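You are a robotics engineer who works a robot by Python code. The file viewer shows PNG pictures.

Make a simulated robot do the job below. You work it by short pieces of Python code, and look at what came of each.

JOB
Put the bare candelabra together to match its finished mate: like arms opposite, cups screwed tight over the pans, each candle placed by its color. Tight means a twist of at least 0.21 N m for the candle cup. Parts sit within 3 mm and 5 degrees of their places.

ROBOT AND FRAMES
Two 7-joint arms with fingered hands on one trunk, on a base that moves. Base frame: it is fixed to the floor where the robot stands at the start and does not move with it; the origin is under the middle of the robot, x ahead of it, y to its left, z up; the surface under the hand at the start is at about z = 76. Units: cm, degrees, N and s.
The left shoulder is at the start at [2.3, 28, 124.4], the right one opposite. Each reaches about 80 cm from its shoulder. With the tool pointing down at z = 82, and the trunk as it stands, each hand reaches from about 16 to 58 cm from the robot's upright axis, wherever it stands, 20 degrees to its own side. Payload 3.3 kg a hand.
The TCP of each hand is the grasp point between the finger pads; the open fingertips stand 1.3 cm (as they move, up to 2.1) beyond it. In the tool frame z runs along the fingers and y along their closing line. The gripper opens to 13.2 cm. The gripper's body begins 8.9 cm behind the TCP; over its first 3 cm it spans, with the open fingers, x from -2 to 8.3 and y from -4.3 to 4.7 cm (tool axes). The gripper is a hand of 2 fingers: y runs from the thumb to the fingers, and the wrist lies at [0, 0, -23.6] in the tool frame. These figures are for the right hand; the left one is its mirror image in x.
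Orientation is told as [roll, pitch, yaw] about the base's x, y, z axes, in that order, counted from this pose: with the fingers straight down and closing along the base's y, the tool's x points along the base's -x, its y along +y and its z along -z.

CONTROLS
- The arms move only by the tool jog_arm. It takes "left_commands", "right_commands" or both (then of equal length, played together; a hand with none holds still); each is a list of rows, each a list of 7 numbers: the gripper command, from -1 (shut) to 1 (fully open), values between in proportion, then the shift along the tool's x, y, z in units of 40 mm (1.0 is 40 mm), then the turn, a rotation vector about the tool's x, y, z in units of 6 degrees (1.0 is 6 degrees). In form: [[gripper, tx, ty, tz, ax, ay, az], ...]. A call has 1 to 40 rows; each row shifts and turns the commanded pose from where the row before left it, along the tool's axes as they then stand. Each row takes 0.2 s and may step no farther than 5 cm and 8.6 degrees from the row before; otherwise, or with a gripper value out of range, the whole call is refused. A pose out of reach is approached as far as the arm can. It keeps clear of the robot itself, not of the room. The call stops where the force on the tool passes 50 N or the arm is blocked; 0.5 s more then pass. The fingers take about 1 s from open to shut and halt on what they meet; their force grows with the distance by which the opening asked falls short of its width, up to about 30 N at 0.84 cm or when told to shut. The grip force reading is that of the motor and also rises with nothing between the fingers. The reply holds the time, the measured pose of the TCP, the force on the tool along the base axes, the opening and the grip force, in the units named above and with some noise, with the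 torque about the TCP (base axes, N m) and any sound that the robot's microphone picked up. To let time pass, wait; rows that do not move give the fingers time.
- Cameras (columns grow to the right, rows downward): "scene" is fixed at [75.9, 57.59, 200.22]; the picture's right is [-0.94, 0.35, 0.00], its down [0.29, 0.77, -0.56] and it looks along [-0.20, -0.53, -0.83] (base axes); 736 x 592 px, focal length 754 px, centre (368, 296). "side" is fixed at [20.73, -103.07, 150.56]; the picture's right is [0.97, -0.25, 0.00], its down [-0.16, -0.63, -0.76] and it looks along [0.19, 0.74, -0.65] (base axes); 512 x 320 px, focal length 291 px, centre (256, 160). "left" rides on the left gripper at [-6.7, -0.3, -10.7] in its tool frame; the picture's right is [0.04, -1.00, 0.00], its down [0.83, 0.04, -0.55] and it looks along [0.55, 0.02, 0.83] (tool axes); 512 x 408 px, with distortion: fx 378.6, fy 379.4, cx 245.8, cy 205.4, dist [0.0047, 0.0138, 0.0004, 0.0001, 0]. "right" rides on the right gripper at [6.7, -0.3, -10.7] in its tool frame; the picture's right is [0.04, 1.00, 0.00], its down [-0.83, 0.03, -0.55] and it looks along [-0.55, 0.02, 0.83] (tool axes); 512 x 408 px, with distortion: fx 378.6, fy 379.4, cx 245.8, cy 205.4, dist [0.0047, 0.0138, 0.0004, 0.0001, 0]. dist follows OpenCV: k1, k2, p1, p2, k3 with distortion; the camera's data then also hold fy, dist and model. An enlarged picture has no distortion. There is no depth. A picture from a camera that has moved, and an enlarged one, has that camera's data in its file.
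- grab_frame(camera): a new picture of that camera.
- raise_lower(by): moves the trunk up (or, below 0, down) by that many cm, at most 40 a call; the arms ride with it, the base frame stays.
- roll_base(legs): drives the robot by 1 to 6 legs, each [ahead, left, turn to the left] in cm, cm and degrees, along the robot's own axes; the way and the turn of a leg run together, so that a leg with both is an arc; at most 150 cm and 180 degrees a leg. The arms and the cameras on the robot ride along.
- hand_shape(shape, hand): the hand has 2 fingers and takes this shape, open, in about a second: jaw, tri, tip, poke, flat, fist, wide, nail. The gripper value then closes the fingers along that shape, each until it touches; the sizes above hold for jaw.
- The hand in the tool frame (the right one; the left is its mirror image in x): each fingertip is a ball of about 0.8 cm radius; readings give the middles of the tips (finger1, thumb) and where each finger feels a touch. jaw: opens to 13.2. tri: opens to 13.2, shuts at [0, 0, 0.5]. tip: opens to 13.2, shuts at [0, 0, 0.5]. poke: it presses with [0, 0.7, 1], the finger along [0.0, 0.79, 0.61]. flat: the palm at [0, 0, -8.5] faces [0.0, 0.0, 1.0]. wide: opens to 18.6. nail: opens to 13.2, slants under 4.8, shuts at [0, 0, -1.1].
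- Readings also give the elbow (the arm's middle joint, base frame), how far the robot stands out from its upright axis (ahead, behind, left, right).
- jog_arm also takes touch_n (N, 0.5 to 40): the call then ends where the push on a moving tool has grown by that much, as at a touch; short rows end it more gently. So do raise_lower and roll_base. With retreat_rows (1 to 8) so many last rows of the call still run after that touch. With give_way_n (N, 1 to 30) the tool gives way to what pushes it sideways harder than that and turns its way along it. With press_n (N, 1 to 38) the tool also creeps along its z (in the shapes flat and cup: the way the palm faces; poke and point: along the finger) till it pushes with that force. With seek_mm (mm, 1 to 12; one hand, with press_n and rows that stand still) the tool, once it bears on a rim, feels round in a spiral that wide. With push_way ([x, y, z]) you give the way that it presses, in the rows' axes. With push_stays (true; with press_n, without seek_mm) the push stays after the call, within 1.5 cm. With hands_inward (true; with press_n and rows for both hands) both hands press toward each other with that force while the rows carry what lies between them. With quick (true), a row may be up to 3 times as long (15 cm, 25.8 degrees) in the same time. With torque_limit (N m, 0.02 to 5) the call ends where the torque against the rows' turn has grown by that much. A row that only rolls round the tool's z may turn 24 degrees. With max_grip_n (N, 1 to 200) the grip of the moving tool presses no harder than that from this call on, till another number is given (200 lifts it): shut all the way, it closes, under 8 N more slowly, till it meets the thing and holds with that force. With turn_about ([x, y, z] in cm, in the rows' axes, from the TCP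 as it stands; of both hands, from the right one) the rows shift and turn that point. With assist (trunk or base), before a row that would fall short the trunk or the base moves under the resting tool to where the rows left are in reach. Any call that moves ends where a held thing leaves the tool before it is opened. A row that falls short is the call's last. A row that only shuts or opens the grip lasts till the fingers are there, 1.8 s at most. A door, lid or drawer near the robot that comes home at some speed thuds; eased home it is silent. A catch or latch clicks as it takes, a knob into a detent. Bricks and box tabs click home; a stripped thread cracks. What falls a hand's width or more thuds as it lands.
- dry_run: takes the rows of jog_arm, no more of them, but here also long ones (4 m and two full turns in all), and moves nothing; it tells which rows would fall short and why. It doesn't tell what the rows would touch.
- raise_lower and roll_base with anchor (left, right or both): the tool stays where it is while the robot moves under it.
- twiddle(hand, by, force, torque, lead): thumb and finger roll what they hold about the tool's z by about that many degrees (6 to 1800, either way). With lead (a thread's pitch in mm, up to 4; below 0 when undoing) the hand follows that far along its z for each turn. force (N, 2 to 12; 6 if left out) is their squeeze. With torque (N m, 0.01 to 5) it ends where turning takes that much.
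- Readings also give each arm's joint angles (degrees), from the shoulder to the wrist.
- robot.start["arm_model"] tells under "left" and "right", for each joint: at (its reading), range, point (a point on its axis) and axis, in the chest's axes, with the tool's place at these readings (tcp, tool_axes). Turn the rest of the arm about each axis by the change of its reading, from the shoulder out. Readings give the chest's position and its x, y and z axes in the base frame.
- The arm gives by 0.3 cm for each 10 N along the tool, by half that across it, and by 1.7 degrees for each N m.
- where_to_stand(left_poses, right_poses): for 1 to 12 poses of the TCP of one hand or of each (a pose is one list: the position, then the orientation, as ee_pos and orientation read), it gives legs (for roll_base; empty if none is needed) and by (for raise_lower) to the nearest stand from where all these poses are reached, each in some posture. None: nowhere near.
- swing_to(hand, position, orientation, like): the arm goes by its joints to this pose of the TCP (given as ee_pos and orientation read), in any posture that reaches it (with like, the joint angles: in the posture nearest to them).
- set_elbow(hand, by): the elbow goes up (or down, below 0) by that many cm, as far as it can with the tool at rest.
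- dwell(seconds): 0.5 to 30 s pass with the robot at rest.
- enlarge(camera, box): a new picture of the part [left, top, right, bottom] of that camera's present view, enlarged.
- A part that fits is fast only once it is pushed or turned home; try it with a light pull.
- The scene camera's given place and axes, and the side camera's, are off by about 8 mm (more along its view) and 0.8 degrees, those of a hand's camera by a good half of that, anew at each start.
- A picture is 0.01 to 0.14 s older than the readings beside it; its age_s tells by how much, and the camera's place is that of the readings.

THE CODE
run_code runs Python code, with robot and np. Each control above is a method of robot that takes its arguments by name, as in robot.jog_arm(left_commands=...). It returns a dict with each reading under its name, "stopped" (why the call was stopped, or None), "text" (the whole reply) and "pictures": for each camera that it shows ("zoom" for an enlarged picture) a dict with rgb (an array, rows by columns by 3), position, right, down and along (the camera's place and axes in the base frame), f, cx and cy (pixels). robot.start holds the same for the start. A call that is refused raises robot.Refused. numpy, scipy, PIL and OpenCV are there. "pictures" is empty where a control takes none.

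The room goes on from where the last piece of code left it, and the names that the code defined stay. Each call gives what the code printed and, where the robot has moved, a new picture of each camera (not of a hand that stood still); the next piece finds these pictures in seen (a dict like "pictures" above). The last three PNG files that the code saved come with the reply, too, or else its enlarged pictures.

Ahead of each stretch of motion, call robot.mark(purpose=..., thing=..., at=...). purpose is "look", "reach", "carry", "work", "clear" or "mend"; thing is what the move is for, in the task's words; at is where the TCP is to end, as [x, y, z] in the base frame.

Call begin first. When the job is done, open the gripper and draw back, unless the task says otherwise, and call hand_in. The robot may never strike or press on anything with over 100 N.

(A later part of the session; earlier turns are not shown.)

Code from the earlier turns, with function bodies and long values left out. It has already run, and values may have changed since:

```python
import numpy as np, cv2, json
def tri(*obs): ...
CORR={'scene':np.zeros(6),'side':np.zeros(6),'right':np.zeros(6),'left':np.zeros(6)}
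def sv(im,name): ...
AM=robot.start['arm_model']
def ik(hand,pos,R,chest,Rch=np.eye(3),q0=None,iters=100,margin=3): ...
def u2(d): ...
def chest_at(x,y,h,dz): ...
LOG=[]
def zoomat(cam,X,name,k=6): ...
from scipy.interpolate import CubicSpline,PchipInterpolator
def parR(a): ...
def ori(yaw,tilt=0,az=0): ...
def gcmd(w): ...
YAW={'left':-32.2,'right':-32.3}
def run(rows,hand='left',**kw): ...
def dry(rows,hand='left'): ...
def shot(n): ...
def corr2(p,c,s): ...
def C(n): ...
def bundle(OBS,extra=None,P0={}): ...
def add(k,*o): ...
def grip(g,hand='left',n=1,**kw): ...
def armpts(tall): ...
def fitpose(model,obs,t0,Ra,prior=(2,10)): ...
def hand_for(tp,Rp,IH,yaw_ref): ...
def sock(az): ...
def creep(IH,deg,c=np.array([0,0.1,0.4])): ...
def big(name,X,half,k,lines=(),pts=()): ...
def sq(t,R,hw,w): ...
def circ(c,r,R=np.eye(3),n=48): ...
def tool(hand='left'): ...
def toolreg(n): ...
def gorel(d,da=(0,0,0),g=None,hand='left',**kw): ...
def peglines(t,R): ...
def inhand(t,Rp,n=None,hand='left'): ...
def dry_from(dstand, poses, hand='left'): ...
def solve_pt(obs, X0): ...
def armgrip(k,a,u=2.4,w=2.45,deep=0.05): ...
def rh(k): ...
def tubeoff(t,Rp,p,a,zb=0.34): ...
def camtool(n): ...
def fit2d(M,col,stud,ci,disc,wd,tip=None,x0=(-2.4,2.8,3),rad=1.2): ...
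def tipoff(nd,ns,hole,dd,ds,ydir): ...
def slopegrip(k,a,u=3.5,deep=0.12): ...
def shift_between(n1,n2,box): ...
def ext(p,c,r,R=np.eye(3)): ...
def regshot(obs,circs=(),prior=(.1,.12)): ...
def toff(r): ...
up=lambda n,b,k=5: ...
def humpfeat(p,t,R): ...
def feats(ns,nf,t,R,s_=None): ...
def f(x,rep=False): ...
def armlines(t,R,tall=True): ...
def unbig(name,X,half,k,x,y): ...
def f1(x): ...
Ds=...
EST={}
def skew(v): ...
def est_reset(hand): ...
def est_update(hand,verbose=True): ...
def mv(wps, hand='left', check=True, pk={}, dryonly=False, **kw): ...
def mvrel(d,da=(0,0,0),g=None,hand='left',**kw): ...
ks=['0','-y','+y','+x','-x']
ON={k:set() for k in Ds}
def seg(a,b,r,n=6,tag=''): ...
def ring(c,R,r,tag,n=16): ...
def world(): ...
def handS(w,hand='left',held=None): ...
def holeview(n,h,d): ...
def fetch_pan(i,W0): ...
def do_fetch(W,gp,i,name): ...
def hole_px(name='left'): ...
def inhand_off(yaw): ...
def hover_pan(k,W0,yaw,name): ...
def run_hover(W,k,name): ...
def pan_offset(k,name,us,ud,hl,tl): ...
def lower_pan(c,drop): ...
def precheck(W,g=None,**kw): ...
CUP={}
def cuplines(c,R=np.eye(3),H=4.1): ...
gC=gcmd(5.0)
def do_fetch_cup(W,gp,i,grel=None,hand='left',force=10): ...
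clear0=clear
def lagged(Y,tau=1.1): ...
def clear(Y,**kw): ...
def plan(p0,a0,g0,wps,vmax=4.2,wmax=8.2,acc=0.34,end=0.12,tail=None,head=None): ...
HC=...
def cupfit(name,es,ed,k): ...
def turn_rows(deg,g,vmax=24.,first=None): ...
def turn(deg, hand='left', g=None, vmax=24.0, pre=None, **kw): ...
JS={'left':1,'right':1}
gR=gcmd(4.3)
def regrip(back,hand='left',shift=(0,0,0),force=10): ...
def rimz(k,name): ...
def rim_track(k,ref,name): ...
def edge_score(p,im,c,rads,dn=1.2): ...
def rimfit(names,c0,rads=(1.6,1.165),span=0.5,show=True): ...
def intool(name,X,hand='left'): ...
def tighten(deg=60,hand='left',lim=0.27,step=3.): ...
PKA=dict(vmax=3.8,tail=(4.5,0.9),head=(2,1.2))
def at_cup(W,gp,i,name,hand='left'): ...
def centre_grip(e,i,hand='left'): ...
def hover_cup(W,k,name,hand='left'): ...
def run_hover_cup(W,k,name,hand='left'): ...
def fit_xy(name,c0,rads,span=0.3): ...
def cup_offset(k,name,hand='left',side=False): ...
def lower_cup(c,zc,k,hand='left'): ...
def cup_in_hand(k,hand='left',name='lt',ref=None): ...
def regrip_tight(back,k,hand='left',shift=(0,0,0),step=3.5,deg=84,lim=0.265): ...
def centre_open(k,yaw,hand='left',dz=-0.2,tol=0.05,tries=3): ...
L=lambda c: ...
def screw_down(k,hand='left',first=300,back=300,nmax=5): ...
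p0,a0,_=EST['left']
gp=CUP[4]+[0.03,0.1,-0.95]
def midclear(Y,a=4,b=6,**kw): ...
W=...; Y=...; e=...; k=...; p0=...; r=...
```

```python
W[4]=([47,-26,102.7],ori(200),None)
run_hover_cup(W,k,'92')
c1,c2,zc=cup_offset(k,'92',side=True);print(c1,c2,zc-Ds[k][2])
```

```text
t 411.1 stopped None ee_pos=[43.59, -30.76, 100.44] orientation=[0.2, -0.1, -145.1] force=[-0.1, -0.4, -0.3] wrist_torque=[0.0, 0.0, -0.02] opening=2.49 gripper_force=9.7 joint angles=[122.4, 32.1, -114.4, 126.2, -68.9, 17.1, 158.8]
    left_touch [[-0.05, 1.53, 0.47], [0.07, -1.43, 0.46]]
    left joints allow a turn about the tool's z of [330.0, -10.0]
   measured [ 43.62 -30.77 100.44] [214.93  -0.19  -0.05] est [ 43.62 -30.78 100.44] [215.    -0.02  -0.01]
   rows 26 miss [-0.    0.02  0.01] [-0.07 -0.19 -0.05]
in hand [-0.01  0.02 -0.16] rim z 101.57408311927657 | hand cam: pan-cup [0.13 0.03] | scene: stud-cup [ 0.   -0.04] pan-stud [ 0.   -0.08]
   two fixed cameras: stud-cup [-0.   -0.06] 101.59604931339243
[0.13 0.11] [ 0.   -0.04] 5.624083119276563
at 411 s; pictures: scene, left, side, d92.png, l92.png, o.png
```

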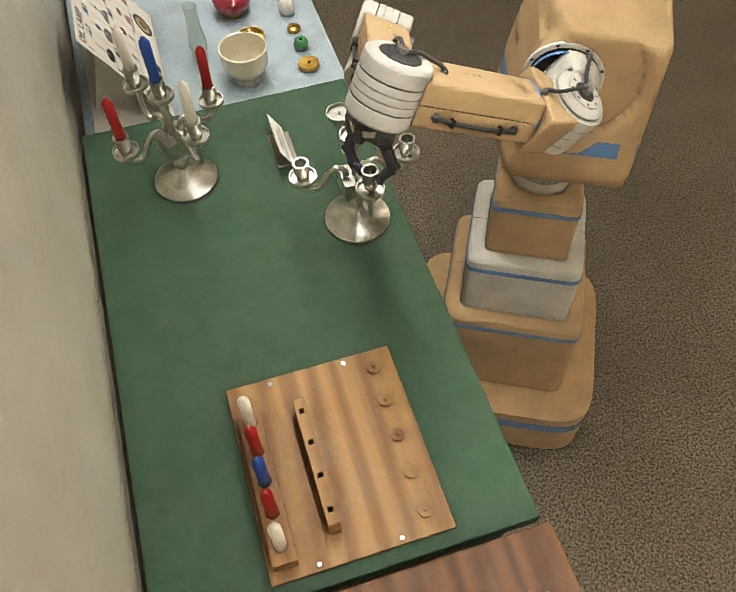

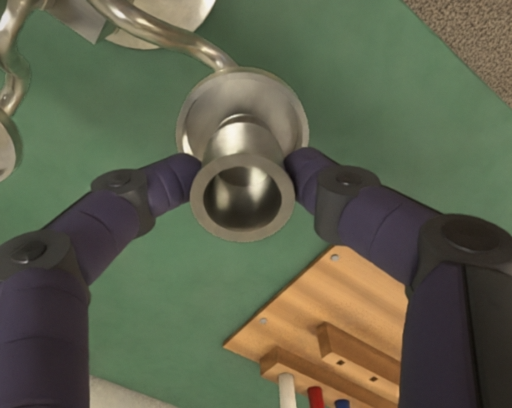

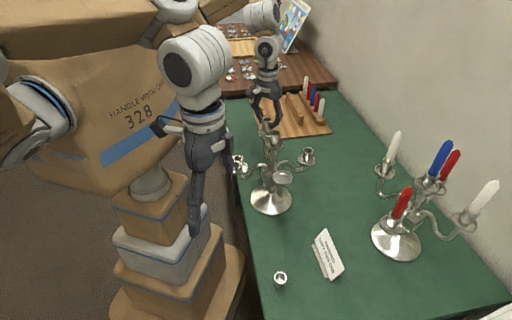

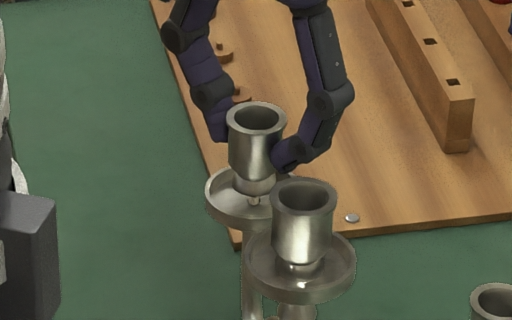

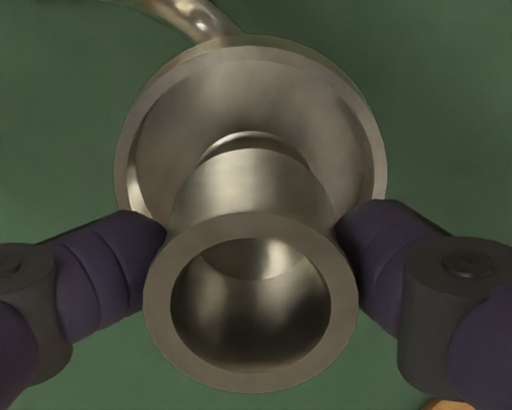

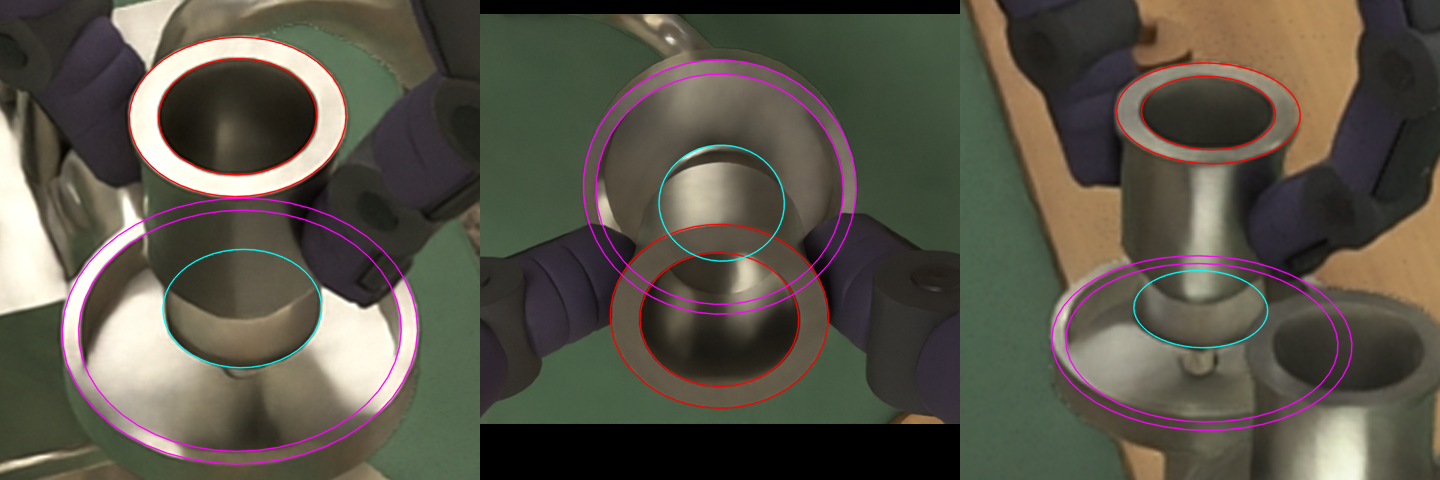

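```python
def screw_down(k,hand='left',first=280,back=280,last=305,nmax=4,slow_from=1090):
    robot.mark(purpose="work",thing="screw the candle cup on",at=[float(x) for x in Ds[k]+[0,0,3.3]])
    tot=0;y0=EST[hand][1][0]
    r=turn(first,hand,press_n=2,torque_limit=0.1);tot+=y0-EST[hand][1][0];e=cup_in_hand(k,hand);print('cup in hand',e,tot)
    for i in range(nmax-1):
        if r['stopped']: break
        sh=parR(EST[hand][1])@(e*[0.6,0.6,0]);sh=sh if np.linalg.norm(sh)>0.07 else (0,0,0)
        r=regrip(back,hand,shift=sh,force=12)
        if r['stopped']: break
        y0=EST[hand][1][0]
        if i==nmax-2:
            fast=max(slow_from-tot,0)
            sp=[9,18]+[24]*int(max(fast-45,0)//24)+[18,13]
            sp+=[9]*int((last-sum(sp))//9)
            rows=[[-1,0,0,0,0,0,s/6] for s in sp];j0=LOG[-1][hand+'_joint angles'][6]
            r=run(rows,hand,torque_limit=0.08);YAW[hand]=y0+JS[hand]*(r[hand+'_joint angles'][6]-j0)
            pe,ae,Pc=EST[hand];pm,am=tool(hand);EST[hand]=[(pe+2*pm)/3,np.r_[am[0],(ae[1:]+2*am[1:])/3],np.diag([.1**2]*3+[np.radians(.3)**2]*3)]
        else: r=turn(back,hand,torque_limit=0.1)
        tot+=y0-EST[hand][1][0];e=cup_in_hand(k,hand);print('cup in hand',e,tot)
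    return r,tot
r=lower_cup([0.02,-0.04],zc,k);toff(r)
if abs(EST['left'][0][2]+1.14-Ds[k][2]-4.75)<0.2:
    r,tot=screw_down(k)
zoomat('scene',Ds[k]+[0,-2,1],'s93')
```

```text
t 413.3 stopped stopped in row 8 (left hand): the force on the tool changed by as much as was asked; the commanded pose now lies on the row's line, as far along as the tool got ee_pos=[43.67, -30.75, 99.55] orientation=[0.2, -0.1, -145.1] force=[-0.6, 0.9, 1.9] wrist_torque=[0.01, -0.02, 0.04] opening=2.52 gripper_force=10.4 joint angles=[121.8, 31.5, -116.3, 126.0, -67.3, 15.5, 158.8]
    left_touch [[-0.07, 1.53, 0.52], [0.15, -1.43, 0.42]]
    left joints allow a turn about the tool's z of [330.0, -10.0]
    stopped in row 8 (left hand) the force on the tool changed by as much as was asked; the commanded pose now lies on the row's line, as far along as the tool got
   measured [ 43.63 -30.69  99.6 ] [214.94  -0.22  -0.05] est [ 43.63 -30.77  99.6 ] [214.99  -0.05  -0.01]
   rows 9 miss [-0.01  0.13  0.28] [-0.06 -0.2  -0.04]
   down 0.8373662578475347 of 0.9240831192765624
  touch offset x,z [-0.01 -0.02]
t 416.6 stopped None ee_pos=[43.62, -30.87, 99.54] orientation=[-0.2, -0.1, -65.3] force=[-0.2, 0.7, 0.0] wrist_torque=[0.0, -0.01, 0.04] opening=2.52 gripper_force=10.4 joint angles=[123.3, 30.7, -118.7, 125.8, -65.1, 16.0, -121.4]
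    left_touch [[-0.06, 1.52, 0.42], [0.13, -1.37, 0.5]]
    left joints allow a turn about the tool's z of [50.0, -290.0]
   measured [ 43.52 -30.85  99.51] [-65.33  -0.05   0.09] est [ 43.6  -30.79  99.52] [-65.07  -0.04   0.01]
cup in hand [ 0.05 -0.02 -0.14] 280.0632803268625
t 422.0 stopped None ee_pos=[43.63, -30.83, 99.48] orientation=[-0.1, 0.2, -145.1] force=[-0.3, 0.3, 0.5] wrist_torque=[-0.01, -0.02, -0.02] opening=2.52 gripper_force=11.7 joint angles=[118.1, 32.5, -111.1, 125.6, -72.2, 14.9, 158.4]
    left_touch [[0.06, 1.46, 0.5], [-0.06, -1.41, 0.35]]
    left joints allow a turn about the tool's z of [330.0, -10.0]
   measured [ 43.53 -30.75  99.48] [214.93   0.16  -0.14] est [ 43.58 -30.78  99.5 ] [214.93  -0.03  -0.02]
t 425.2 stopped None ee_pos=[43.65, -30.88, 99.46] orientation=[0.2, -0.1, -64.9] force=[0.6, -0.4, 0.0] wrist_torque=[0.0, -0.01, 0.02] opening=2.48 gripper_force=12.3 joint angles=[126.3, 28.9, -123.5, 126.3, -60.5, 16.0, -120.3]
    left_touch [[-0.04, 1.48, 0.45], [-0.04, -1.41, 0.43]]
    left joints allow a turn about the tool's z of [50.0, -290.0]
   measured [ 43.6  -30.81  99.46] [-64.92  -0.01  -0.22] est [ 43.58 -30.79  99.49] [-65.04  -0.03  -0.04]
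cup in hand [ 0.04 -0.04 -0.21] 560.0302773770277
t 430.6 stopped None ee_pos=[43.46, -30.84, 99.45] orientation=[-0.1, 0.1, -145.4] force=[0.4, -1.0, 0.4] wrist_torque=[0.01, 0.01, -0.04] opening=2.49 gripper_force=12.1 joint angles=[117.9, 32.5, -111.0, 125.3, -72.3, 15.0, 157.8]
    left_touch [[0.14, 1.4, 0.48], [-0.07, -1.48, 0.46]]
    left joints allow a turn about the tool's z of [330.0, -10.0]
   measured [ 43.55 -30.8   99.45] [214.58   0.13   0.04] est [ 43.58 -30.79  99.48] [214.88  -0.02  -0.03]
t 433.9 stopped None ee_pos=[43.42, -30.81, 99.41] orientation=[0.1, -0.1, -65.0] force=[1.1, 0.3, -0.2] wrist_torque=[-0.01, 0.02, 0.0] opening=2.49 gripper_force=11.9 joint angles=[126.4, 29.0, -123.5, 126.4, -60.5, 16.1, -120.4]
    left_touch [[0.12, 1.42, 0.5], [-0.04, -1.5, 0.37]]
    left joints allow a turn about the tool's z of [50.0, -290.0]
   measured [ 43.44 -30.76  99.42] [-65.09   0.01  -0.18] est [ 43.55 -30.79  99.46] [-65.11  -0.02  -0.05]
cup in hand [-0.05 -0.07 -0.18] 840.0267434141306
t 439.3 stopped None ee_pos=[43.47, -30.69, 99.38] orientation=[0.1, 0.3, -145.2] force=[0.1, 0.4, -0.7] wrist_torque=[-0.05, 0.0, -0.01] opening=2.41 gripper_force=12.1 joint angles=[118.1, 32.4, -111.2, 125.8, -72.1, 14.7, 158.5]
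    left_touch [[-0.04, 1.45, 0.57], [0.1, -1.58, 0.54]]
    left joints allow a turn about the tool's z of [330.0, -10.0]
   measured [ 43.5  -30.69  99.41] [214.77   0.08  -0.29] est [ 43.54 -30.77  99.45] [214.86  -0.01  -0.07]
t 443.4 stopped stopped in row 18 (left hand): the torque grew by the amount asked; the commanded pose is now the measured one ee_pos=[43.66, -30.81, 99.35] orientation=[0.1, 0.2, -79.6] force=[0.4, 1.4, 1.0] wrist_torque=[-0.02, -0.03, 0.02] opening=2.32 gripper_force=12.4 joint angles=[126.6, 28.6, -124.1, 126.0, -60.1, 16.3, -135.0]
    left_touch [[-0.04, 1.51, 0.6], [-0.03, -1.38, 0.4]]
    left joints allow a turn about the tool's z of [40.0, -310.0]
    stopped in row 18 (left hand) the torque grew by the amount asked; the commanded pose is now the measured one
cup in hand [-0.12 -0.02 -0.14] 1134.4732188069922
at 443 s; pictures: scene, left, side, s93.png
```

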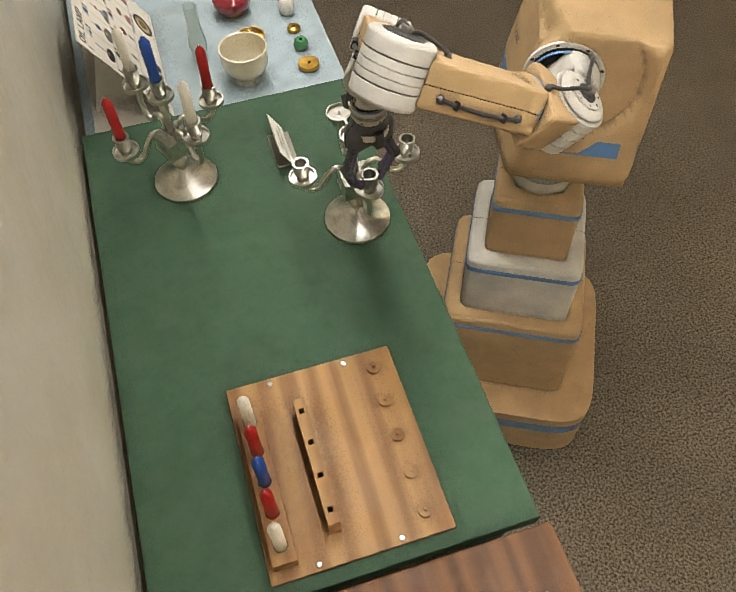

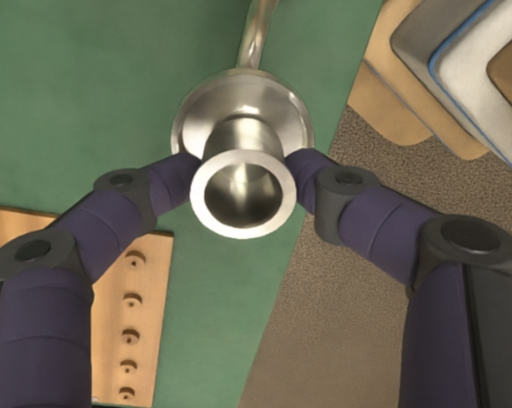

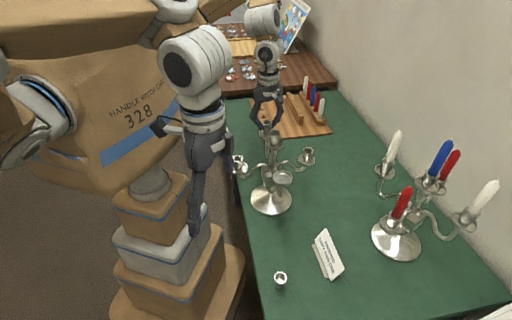

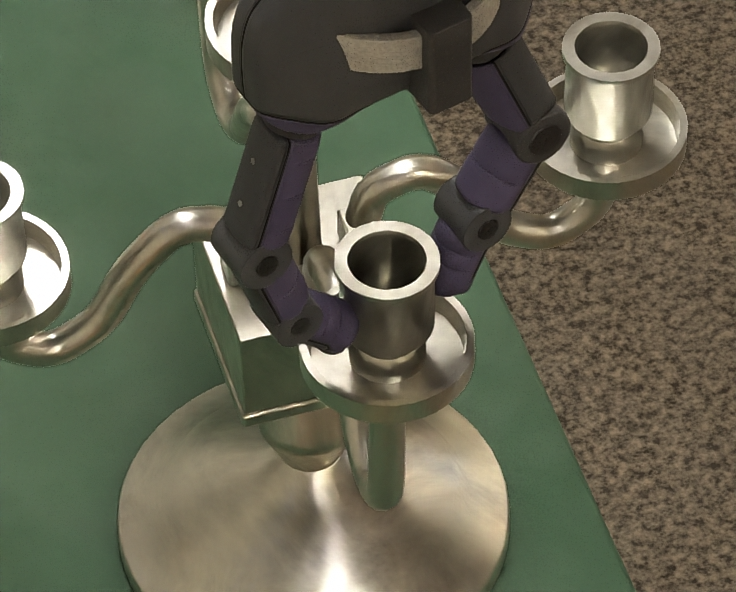

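```python
robot.mark(purpose="work",thing="tighten the candle cup",at=[float(x) for x in EST['left'][0]])
r=grip(-1,max_grip_n=30);toff(r);e=cup_in_hand(k);print('cup in hand',e)
if r['left_gripper_force']>24 and abs(e[0])<0.16:
    r=tighten(22,'left',0.265,2.0);toff(r);print('cup in hand',cup_in_hand(k))
zoomat('scene',Ds[k]+[0,-2,1],'s94')
```

```text
t 444.0 stopped None ee_pos=[43.67, -30.85, 99.33] orientation=[0.1, 0.2, -79.6] force=[-0.1, 1.1, 0.8] wrist_torque=[-0.01, -0.01, 0.02] opening=2.36 gripper_force=30.1 joint angles=[126.6, 28.6, -124.1, 126.0, -60.0, 16.3, -135.1]
    left_mean force [0.07, 1.1, -0.04]
    left_touch [[0.07, 1.47, 0.47], [-0.02, -1.47, 0.42]]
    right_mean force [0.08, 0.12, -0.12]
    left joints allow a turn about the tool's z of [40.0, -310.0]
  touch offset x,z [ 0.06 -0.  ]
cup in hand [-0.13 -0.01 -0.2 ]
t 449.6 stopped None ee_pos=[43.77, -30.78, 99.32] orientation=[0.2, 0.4, -100.9] force=[1.7, 1.1, 0.7] wrist_torque=[0.03, -0.02, 0.25] opening=2.36 gripper_force=29.7 joint angles=[126.9, 28.2, -124.5, 126.0, -59.8, 16.4, -156.0]
    left_touch [[0.02, 1.52, 0.49], [0.06, -1.42, 0.42]]
    left joints allow a turn about the tool's z of [10.0, -330.0]
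   turned 21.245351565463466 [array([ 43.73, -30.74,  99.35]), array([-100.83,    0.31,   -0.31])]
  touch offset x,z [0.07 0.01]
cup in hand [-0.15  0.03 -0.21]
at 450 s; pictures: scene, left, side, s94.png
```

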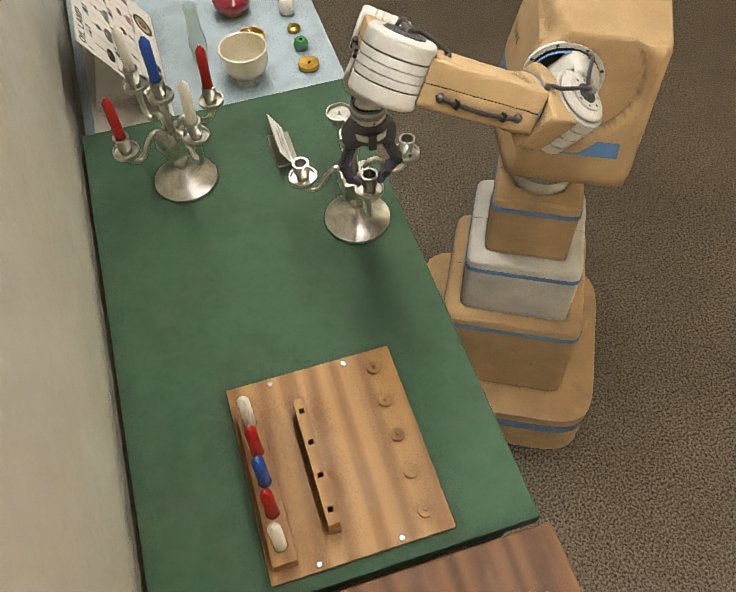

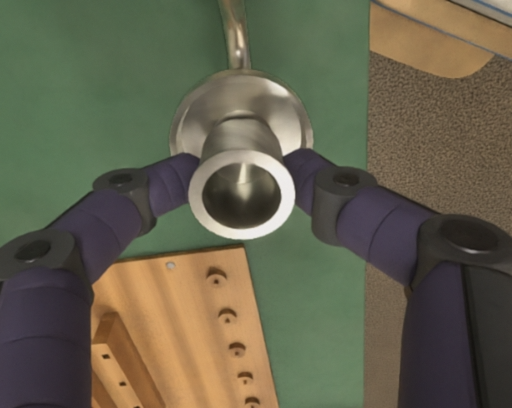

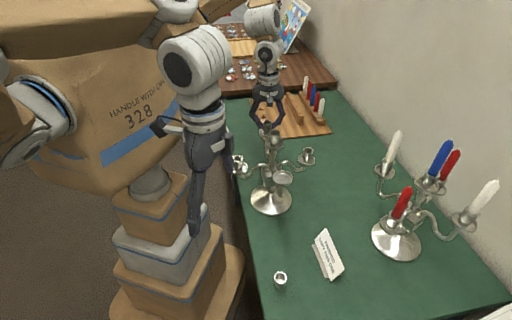

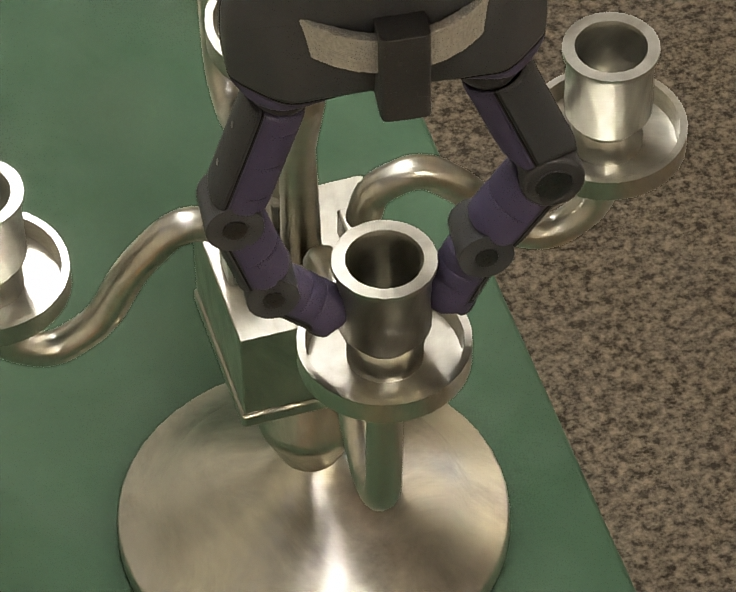

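```python
r=run([[-1,0,0,0,0,0,1.5/6]]*3,torque_limit=0.05);YAW['left']=-104;est_reset('left');print(EST['left'][:2]);print('cup in hand',cup_in_hand(k))
r=robot.dwell(seconds=0.5);print(r['left_wrist_torque'],r['left_mean force'])
```

```text
t 450.5 stopped None ee_pos=[43.76, -30.77, 99.32] orientation=[0.2, 0.2, -105.4] force=[2.9, -0.5, 0.1] wrist_torque=[0.01, -0.05, 0.31] opening=2.36 gripper_force=30.0 joint angles=[127.0, 28.4, -124.5, 126.2, -59.6, 16.2, -160.6]
    left_touch [[-0.04, 1.49, 0.49], [0.04, -1.31, 0.34]]
    left joints allow a turn about the tool's z of [10.0, -330.0]
[array([ 43.66, -30.79,  99.38]), array([-105.4 ,    0.14,   -0.24])]
cup in hand [-0.14  0.03 -0.2 ]
[-0.01, -0.02, 0.3] [2.71, -0.33, -0.14]
at 451 s; pictures: scene, left, side, 1375_zoom.png
```

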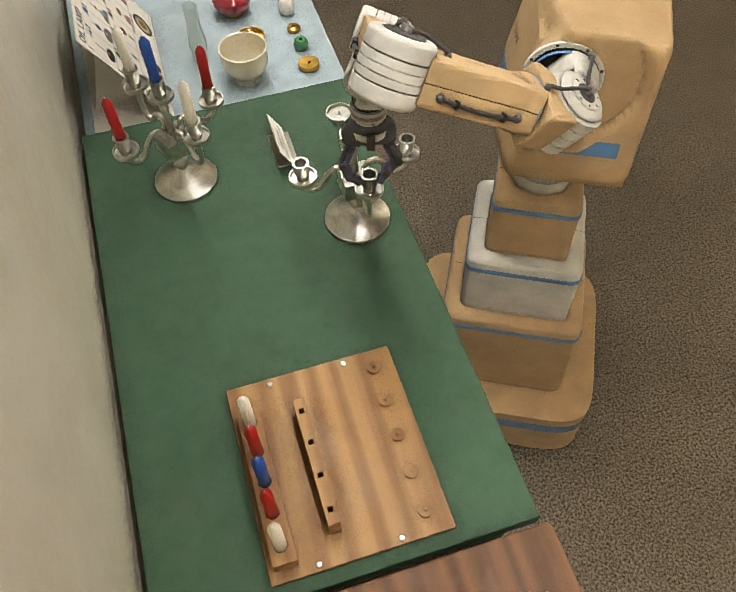

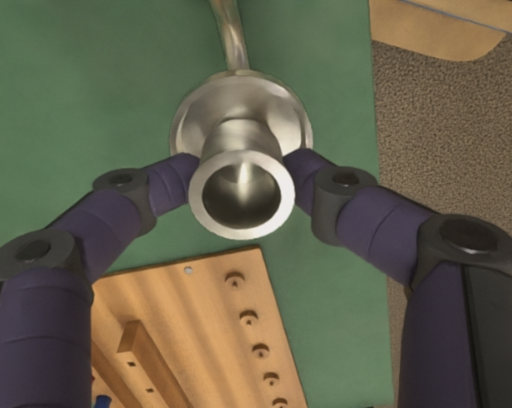

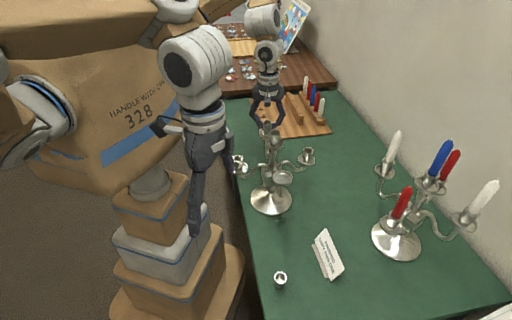

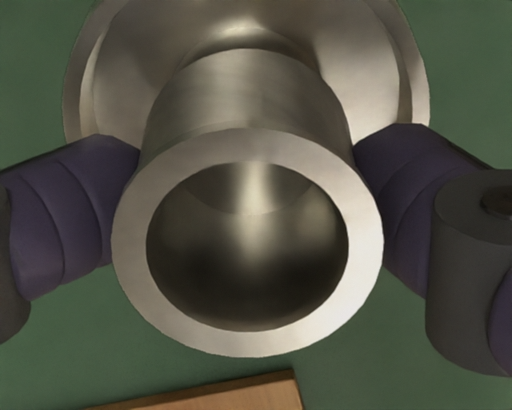

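```python
ON['+y'].add('cup')
print(CORR.keys(),{k_:np.round(v,3) for k_,v in CORR.items()})
YAW['right']=-32.3;est_reset('right');print(EST['right'][:2],LOG[-1]['right_joint angles'])
am=robot.start['arm_model']['right'];print([j['range'] for j in am['joints']] if 'joints' in am else am)
```

```text
dict_keys(['scene', 'side', 'right', 'left']) {'scene': array([-0.08, -0.1 ,  0.23, -0.09, -0.72,  0.85]), 'side': array([ 0.46,  0.1 , -1.06, -0.32,  0.06, -0.56]), 'right': array([ 0.11,  0.27, -0.2 ,  0.03, -0.03, -0.02]), 'left': array([ 0.05,  0.41,  0.26, -0.01,  0.12, -0.2 ])}
[array([ 22.69, -69.42, 113.8 ]), array([-32.32,   0.16,   0.06])] [140.3, 25.6, -113.3, 108.4, -76.4, 41.4, 78.7]
{'at': [140.04, 25.62, -112.8, 108.2, -76.97, 41.39, 78.45], 'range': [[-66.0, 170.0], [-23.0, 147.0], [-147.0, 147.0], [2.0, 144.0], [-84.0, 84.0], [-115.0, 115.0], [-172.0, 172.0]], 'point': [[1.58, -21.33, 0.11], [1.58, -27.94, 0.11], [6.62, -31.71, 6.17], [19.95, -38.16, 20.46], [28.82, -20.28, 19.18], [33.52, -21.22, 13.97], [33.63, -21.22, 8.47]], 'axis': [[0.0, -1.0, 0.0007], [0.7686, -0.0004, -0.6397], [0.5768, -0.432, 0.6933], [-0.6014, 0.3498, 0.7183], [0.7206, -0.1508, 0.6768], [0.2006, 0.9797, 0.0047], [0.0214, 0.0004, -0.9998]], 'slides': [False, False, False, False, False, False, False], 'tcp': [34.02, -21.21, -9.66], 'tool_axes': [[-0.9998, 0.0005, -0.0214], [0.0004, 1.0, 0.0004], [0.0214, 0.0004, -0.9998]]}
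at 451 s; pictures: none, as the robot has not moved
```

```python
JS['right']=-1
c5=np.array([36.47,-70.55,79.3]);d5=Ds['-y']
def poses5(y1,y2):
    return [(np.array([30,-70,100.]),parR(ori(-32+(y1+32)*.4))),(c5+[0,0,5],parR(ori(y1))),(c5,parR(ori(y1))),(c5+[0,1,6],parR(ori(y1))),(np.array([39,-61,101.]),parR(ori((y1+y2)/2))),(d5+[0,0,6.5],parR(ori(y2))),(d5+[0,0,3.3],parR(ori(y2))),(d5+[0,0,3.3],parR(ori(y2-140))),(d5+[0,0,3.3],parR(ori(y2-280))),(d5+[0,0,8],parR(ori(y2-280)))]
for dh in (0,6,12,17):
    for y1,y2 in ((80,180),(80,220)):
        print(dh,y1,y2,dry_from((0,0,dh),poses5(y1,y2),'right')[:420])
    ch,Rc=chest_at(4.39,-32.5,-32.2+dh,0)
    for X in (c5,d5+[0,0,3.3]):
        q,e_=ik('right',X,parR(ori(60)),ch,Rc);print('     ',np.round(q),round(e_,2))
```

```text
0 80 180 right hand would fall short: row 6, 7, 8, 9, 10 (row 6: the arm would meet the robot's body; short by 7.2 cm and 37.0 degrees; no clear posture reaches the last pose from here; it does with the base 7.1 cm ahead and 7.1 to the left; it does with the tool turned by [15.0, -3.0, 0.0] degrees about the base axes; with assist the robot looks for a place from which the rows are in reach)
0 80 220 right hand would fall short: row 6, 7, 8, 9, 10 (row 6: the arm would meet the robot's body; short by 7.5 cm and 55.0 degrees; no clear posture reaches the last pose from here; it does with the base 7.1 cm ahead and 7.1 to the left; it does with the tool turned by [14.0, -4.0, 0.0] degrees about the base axes; with assist the robot looks for a place from which the rows are in reach)
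      [  88.   -5. -144.   53.  -42.   28.  -21.] 0.02
      [ 109.  -20. -113.   56.  -70.   30.  -13.] 1.62
6 80 180 right hand would fall short: row 6, 7, 8, 9, 10 (row 6: the arm would meet the robot's body; short by 2.1 cm and 10.0 degrees; no clear posture reaches the last pose from here; it does with the base 10.0 cm ahead and 0.0 to the left; it does with the tool turned by [14.0, -4.0, 0.0] degrees about the base axes; with assist the robot looks for a place from which the rows are in reach)
6 80 220 right hand would fall short: row 6, 7, 8, 9, 10 (row 6: the arm would meet the robot's body; short by 2.7 cm and 20.0 degrees; no clear posture reaches the last pose from here; it does with the base 10.0 cm ahead and 0.0 to the left; it does with the tool turned by [14.0, -5.0, 0.0] degrees about the base axes; with assist the robot looks for a place from which the rows are in reach)
      [  92.    5. -142.   67.  -40.   20.  -16.] 0.02
      [ 118.  -19. -131.   66.  -51.   44.    4.] 0.01
12 80 180 every row is in reach
12 80 220 every row is in reach
      [  93.   15. -140.   78.  -42.   13.  -13.] 0.01
      [ 119.  -10. -128.   77.  -53.   37.    9.] 0.0
17 80 180 every row is in reach
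17 80 220 every row is in reach
      [  94.   23. -139.   86.  -42.    7.  -12.] 0.0
      [ 119.   -2. -126.   85.  -55.   32.   13.] 0.01
at 451 s; pictures: scene, side
```

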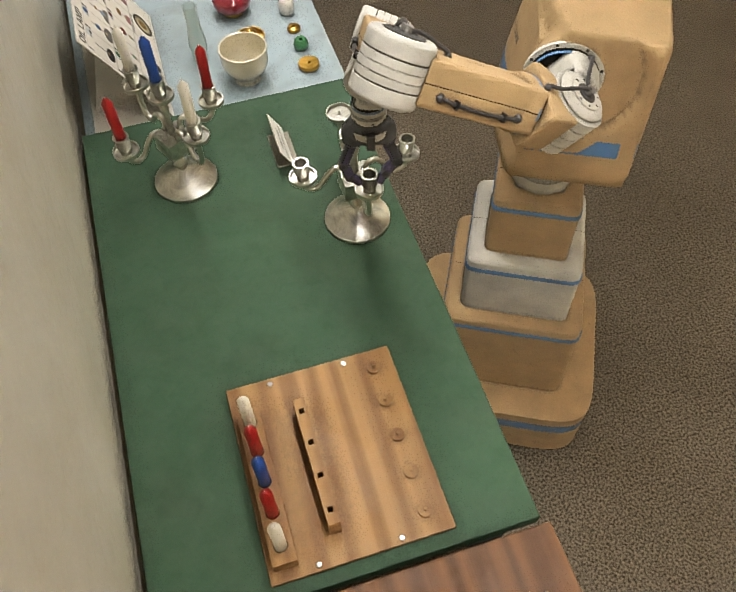

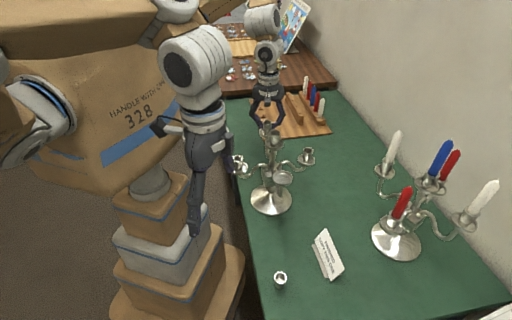

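```python
zoomat('scene',[77.4,2,84],'s95a');zoomat('scene',[78.3,15.5,84],'s95b');zoomat('side',[77.8,8,84],'d95a')
```

```text
at 451 s; pictures: s95a.png, s95b.png, d95a.png
```

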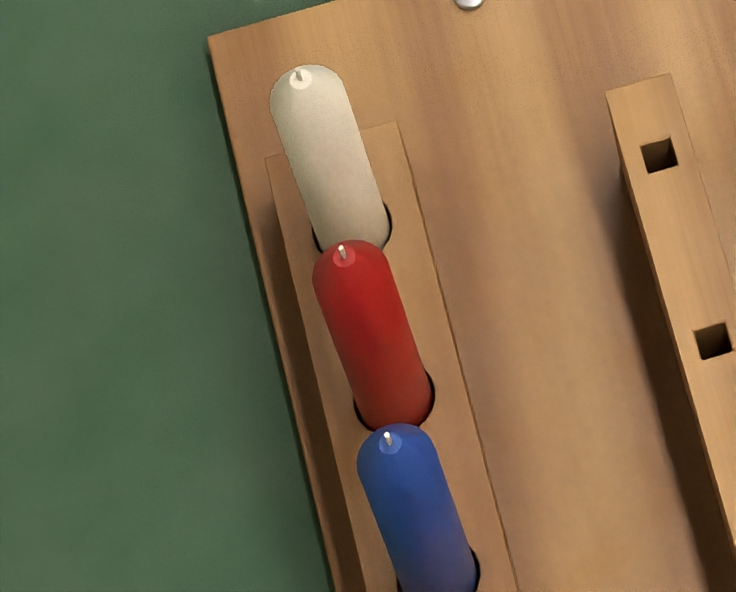

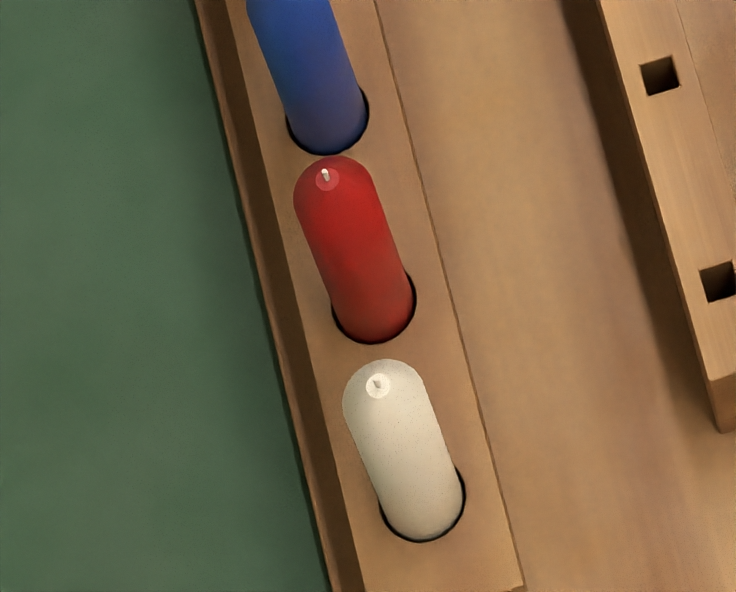

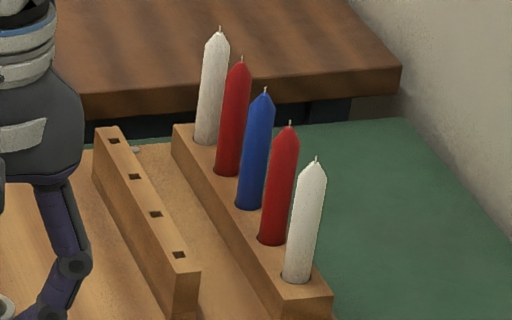

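```python
tops=[('s95a',300.5,79,316,162),('s95a',344,257,289.5,126.5),('s95a',390,443.5,265,93.5),('s95b',327.5,179.5,242,62.5),('s95b',378,386,220,32)]
CT=[]
for n,u,v,u2_,v2 in tops:
    x,e_=tri((C(n),u,v),(C('d95a'),u2_,v2));CT.append(x);print(x,e_)
def candlines(t,R=np.eye(3),r_=1.05):
    return [(circ(t,.32,R),(255,255,0)),(circ(t-R@[0,0,1.35],r_,R),(255,255,0)),(circ(t-R@[0,0,9.5],r_,R),(0,255,255)),(circ(t-R@[0,0,9.5],1.2,R),(0,255,255))]
sv(np.hstack([big('s95a',CT[0]-[0,0,5],120,2,candlines(CT[0])),big('s95b',CT[4]-[0,0,5],120,2,candlines(CT[4])),big('d95a',CT[0]-[0,0,5],80,3,candlines(CT[0]))]),'o')
```

```text
[77.3  -2.19 89.49] [0.05, 0.05]
[77.64  3.3  89.48] [0.04, 0.04]
[77.97  8.77 89.45] [0.05, 0.05]
[78.32 14.24 89.42] [0.05, 0.05]
[78.65 19.74 89.49] [0.05, 0.05]
at 451 s; pictures: o.png
```

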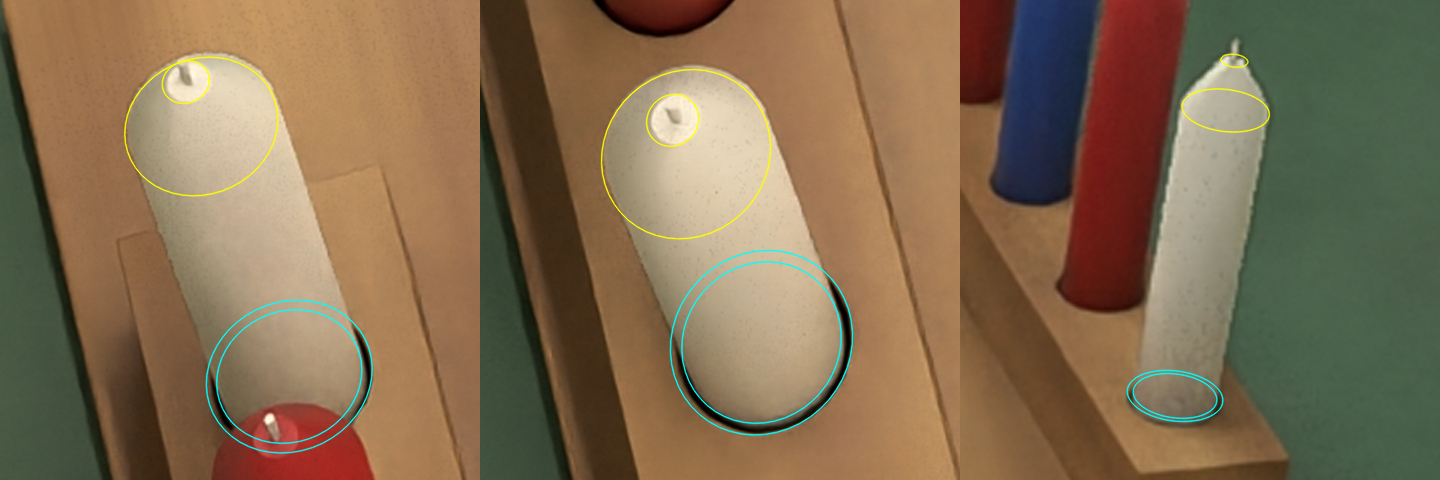

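```python
CAND=[c_[:2].copy() for c_ in CT]
def dirv(tilt,az): return np.sin(np.radians(tilt))*u2(az)+np.array([0,0,-np.cos(np.radians(tilt))])
print(parR(ori(30,25,30))@[0,0,1],dirv(25,30))
lo,hi=np.array(AM['left']['range']).T
def margin(pos,o,dh):
    ch,Rc=chest_at(4.39,-32.5,-32.2+dh,0);best=(-99,None)
    for q0 in ([110,20,-115,105,-68,15,-100],[85,80,-125,70,-50,10,-100]):
        q,e_=ik('left',np.asarray(pos,float),parR(o),ch,Rc,q0=q0,margin=0)
        m=min((q-lo).min(),(hi-q).min()) if e_<0.1 else -e_
        if m>best[0]: best=(m,q)
    return best
for dh in (0,14):
    print('dh',dh)
    for i in range(5):
        print(' rack',i,[(t,az,int(margin(np.r_[CAND[i],86.5],ori(az,t,az),dh)[0]),int(margin(np.r_[CAND[i],91],ori(az,t,az),dh)[0])) for t in (20,28,36,44,52) for az in (30,)])
    for kk in ks:
        out=[]
        for t in (20,28,36,44):
            ms=[(int(margin(Ds[kk]+[0,0,14.2],ori(az,t,az),dh)[0]),az) for az in range(-120,61,20)]
            out.append((t,[a for m,a in ms if m>=8]))
        print(' cup',kk,out)
```

```text
[ 0.37  0.21 -0.91] [ 0.37  0.21 -0.91]
dh 0
 rack 0 [(20, 30, 22, 22), (28, 30, 22, 24), (36, 30, 22, 24), (44, 30, 21, 23), (52, 30, 19, 22)]
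 rack 1 [(20, 30, 20, 22), (28, 30, 21, 24), (36, 30, 21, 23), (44, 30, 19, 22), (52, 30, 17, 20)]
 rack 2 [(20, 30, 15, 18), (28, 30, 20, 22), (36, 30, 20, 22), (44, 30, 18, 21), (52, 30, 16, 19)]
 rack 3 [(20, 30, 0, 0), (28, 30, 18, 20), (36, 30, 19, 21), (44, 30, 17, 20), (52, 30, 15, 18)]
 rack 4 [(20, 30, -1, -1), (28, 30, 0, 13), (36, 30, 18, 20), (44, 30, 16, 19), (52, 30, 14, 17)]
 cup 0 [(20, [-100, -80, -60, -40, -20]), (28, [-100, -80, -60, -40]), (36, [-100, -80, -40]), (44, [-100])]
 cup -y [(20, [-100, -80, -60, -40]), (28, [-100, -80, -60, -40]), (36, [-100, -80, -60, -40]), (44, [-100, -80, -60, -40])]
 cup +y [(20, [-100, 0, 20]), (28, [20]), (36, [20]), (44, [])]
 cup +x [(20, [-80, -60, -40, -20]), (28, [-80, -60, -40, -20]), (36, [-80, -60, -40]), (44, [-80, -60, -40])]
 cup -x [(20, [-120]), (28, [-120, -20]), (36, []), (44, [])]
dh 14
 rack 0 [(20, 30, -1, -1), (28, 30, 0, 14), (36, 30, 21, 23), (44, 30, 21, 23), (52, 30, 20, 22)]
 rack 1 [(20, 30, -2, -1), (28, 30, 0, 8), (36, 30, 20, 22), (44, 30, 20, 22), (52, 30, 19, 21)]
 rack 2 [(20, 30, -2, -2), (28, 30, 0, 0), (36, 30, 18, 21), (44, 30, 19, 21), (52, 30, 18, 20)]
 rack 3 [(20, 30, -3, -3), (28, 30, -1, -1), (36, 30, 0, 19), (44, 30, 18, 21), (52, 30, 17, 19)]
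 rack 4 [(20, 30, -5, -4), (28, 30, -3, -2), (36, 30, -1, 0), (44, 30, 0, 20), (52, 30, 17, 18)]
 cup 0 [(20, [-80, -60, -40]), (28, [-80, -60, -40, -20]), (36, [-120, -80, -60, -40]), (44, [-120, -80, -60, -40])]
 cup -y [(20, [-80, -60]), (28, [-80, -60, -40]), (36, [-120, -80, -60, -40]), (44, [-120, -80, -60, -40])]
 cup +y [(20, [-80, -60, -40, -20]), (28, [-120, -80, -60, -40, -20]), (36, [-120, -80]), (44, [-120, -80])]
 cup +x [(20, [-60, -40, -20, 0]), (28, [-80, -60, -40, -20]), (36, [-80, -60, -40, -20]), (44, [-60, -40, -20])]
 cup -x [(20, [-100, -80, -60, -40, -20]), (28, [-100, -80, -60, -40]), (36, [-100]), (44, [-100])]
at 451 s; pictures: none, as the robot has not moved
```

```python
ZG=86.6   # grip height in the rack
def tp(pos,t,az): return (np.asarray(pos,float),parR(ori(az,t,az)))
def carry_pts(i,k,az0,az1):
    d=Ds[k];zh=d[2]+4.5+(ZG-77.4)+0.6;c=CAND[i]
    pts=[(c[0],c[1],ZG,az0),(c[0],c[1],ZG+4,az0),(c[0]-5,c[1]-4,ZG+7.5,az0)]
    if k=='+y': via=[(63,-14,102),(51,-26,zh+1.5)]
    elif k=='+x': via=[(66,-16,100),(57,-35,zh+1.5)]
    elif k=='0': via=[(64,-16,102),(52,-33,zh+1)]
    elif k=='-y': via=[(66,-16,100),(56,-36,109),(50,-48,zh+1.5)]
    else: via=[(64,-16,102),(52,-30,112.5),(42,-35.5,113),(35,-39,110)]
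    n=len(via)
    pts+=[(*v,az0+(az1-az0)*min(1,(j+0.7)/min(n+0.4,3.2))) for j,v in enumerate(via)]
    pts+=[(d[0],d[1],zh+1,az1),(d[0],d[1],zh-3,az1)]
    return np.array(pts,float)
def dense(pts,n=3):
    s=np.r_[0,np.cumsum(np.linalg.norm(np.diff(pts[:,:3],axis=0),axis=1))];f=PchipInterpolator(s,pts)
    return f(np.interp(np.arange(0,len(pts)-1+1e-9,1/n),np.arange(len(pts)),s))
def test(i,k,t,az0,az1,dh=0):
    pre=[(np.array([45,-30,104.]),parR(ori(-90))),tp([56,-20,102],t/2,-30),tp([66,-8,96],t,az0-10)]
    q=dense(carry_pts(i,k,az0,az1),2)
    return dry_from((0,0,dh),pre+[tp(x[:3],t,x[3]) for x in q])
for i,k_,t in [(0,'-y',22),(1,'-x',22),(2,'0',26),(3,'+x',30),(4,'+y',35)]:
    res=[]
    for az1 in range(-120,41,20):
        s_=test(i,k_,t,32,az1);res.append((az1,'ok' if 'every' in s_ else s_.split('(')[1][:60].replace('the arm would meet the robot','')))
    print(i,k_,t);[print('    ',x) for x in res]
```

```text
0 -y 22
     (-120, 'ok')
     (-100, 'ok')
     (-80, 'ok')
     (-60, 'ok')
     (-40, 'ok')
     (-20, 'ok')
     (0, "row 15: 's body; short by 0.9 cm")
     (20, "row 14: 's body; short by 2.1 cm")
     (40, "row 14: 's body; short by 6.1 cm")
1 -x 22
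     (-120, 'ok')
     (-100, 'ok')
     (-80, 'ok')
     (-60, 'ok')
     (-40, "row 18: 's body; short by 0.8 cm")
     (-20, "row 18: 's body; short by 1.5 cm")
     (0, "row 18: 's body; short by 1.0 cm")
     (20, "row 19: 's body; short by 0.9 cm")
     (40, "row 18: 's body; short by 1.3 cm")
2 0 26
     (-120, 'ok')
     (-100, 'ok')
     (-80, 'ok')
     (-60, 'ok')
     (-40, 'ok')
     (-20, 'ok')
     (0, 'ok')
     (20, 'ok')
     (40, "row 16: 's body; short by 0.9 cm")
3 +x 30
     (-120, 'row 13: joint 3, 7 at its end ')
     (-100, 'ok')
     (-80, 'ok')
     (-60, 'ok')
     (-40, 'ok')
     (-20, 'ok')
     (0, 'ok')
     (20, 'ok')
     (40, "row 14: 's body; short by 1.0 cm")
4 +y 35
     (-120, 'row 13: joint 3, 7 at its end ')
     (-100, 'ok')
     (-80, 'row 12: joint 3, 4 at its end ')
     (-60, 'row 12: joint 3, 4 at its end ')
     (-40, 'row 12: joint 3, 4 at its end ')
     (-20, 'row 12: joint 3, 4 at its end ')
     (0, 'row 15: joint 1, 4 at its end ')
     (20, 'ok')
     (40, 'ok')
at 451 s; pictures: scene, side
```

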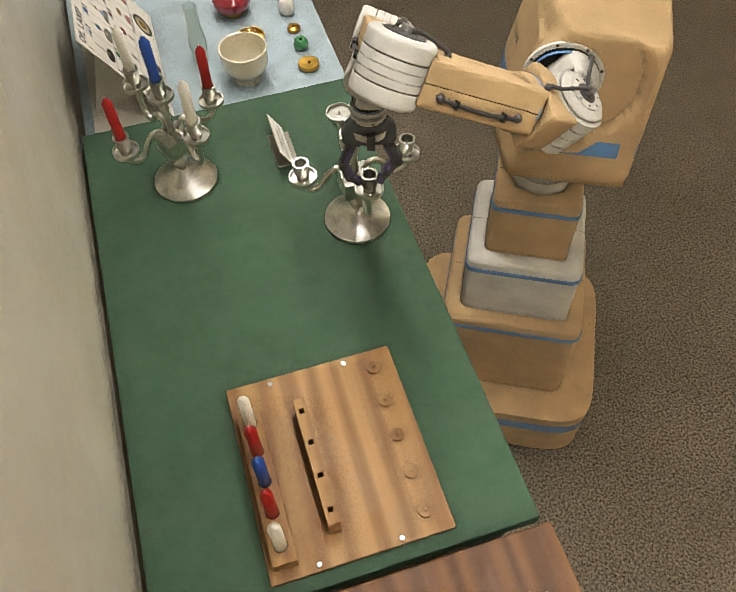

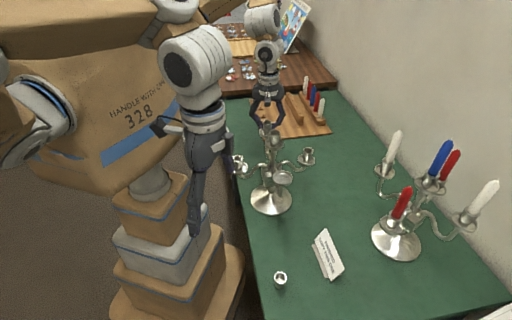

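```python
for i,k_,t in [(0,'-y',34),(1,'-x',35),(2,'0',38),(3,'+x',43),(4,'+y',50)]:
    res=[]
    for az1 in range(-120,41,20):
        s_=test(i,k_,t,30,az1,dh=13);res.append((az1,'ok' if 'every' in s_ else s_.split('(')[1][:6]+s_.split('(')[1].split('short by')[1][:8]))
    print(i,k_,t,res)
```

```text
0 -y 34 [(-120, 'ok'), (-100, 'ok'), (-80, 'ok'), (-60, 'ok'), (-40, 'ok'), (-20, 'row 14 2.2 cm '), (0, 'row 13 3.6 cm '), (20, 'row 13 7.3 cm '), (40, 'row 12 3.9 cm ')]
1 -x 35 [(-120, 'ok'), (-100, 'ok'), (-80, 'ok'), (-60, 'row 18 1.6 cm '), (-40, 'row 16 1.6 cm '), (-20, 'row 16 3.6 cm '), (0, 'row 16 4.1 cm '), (20, 'row 15 4.1 cm '), (40, 'row 13 1.9 cm ')]
2 0 38 [(-120, 'ok'), (-100, 'ok'), (-80, 'ok'), (-60, 'ok'), (-40, 'ok'), (-20, 'ok'), (0, 'row 15 0.6 cm '), (20, 'row 13 4.5 cm '), (40, 'row 12 3.9 cm ')]
Traceback (most recent call last):
  File "code189", line 5, in <module>
    s_=test(i,k_,t,30,az1,dh=13);res.append((az1,'ok' if 'every' in s_ else s_.split('(')[1][:6]+s_.split('(')[1].split('short by')[1][:8]))
                                                                                                 ~~~~~~~~~~~~~~~~~~~~~~~~~~~~~~~~~~^^^
IndexError: list index out of range
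at 451 s; pictures: scene, side
```

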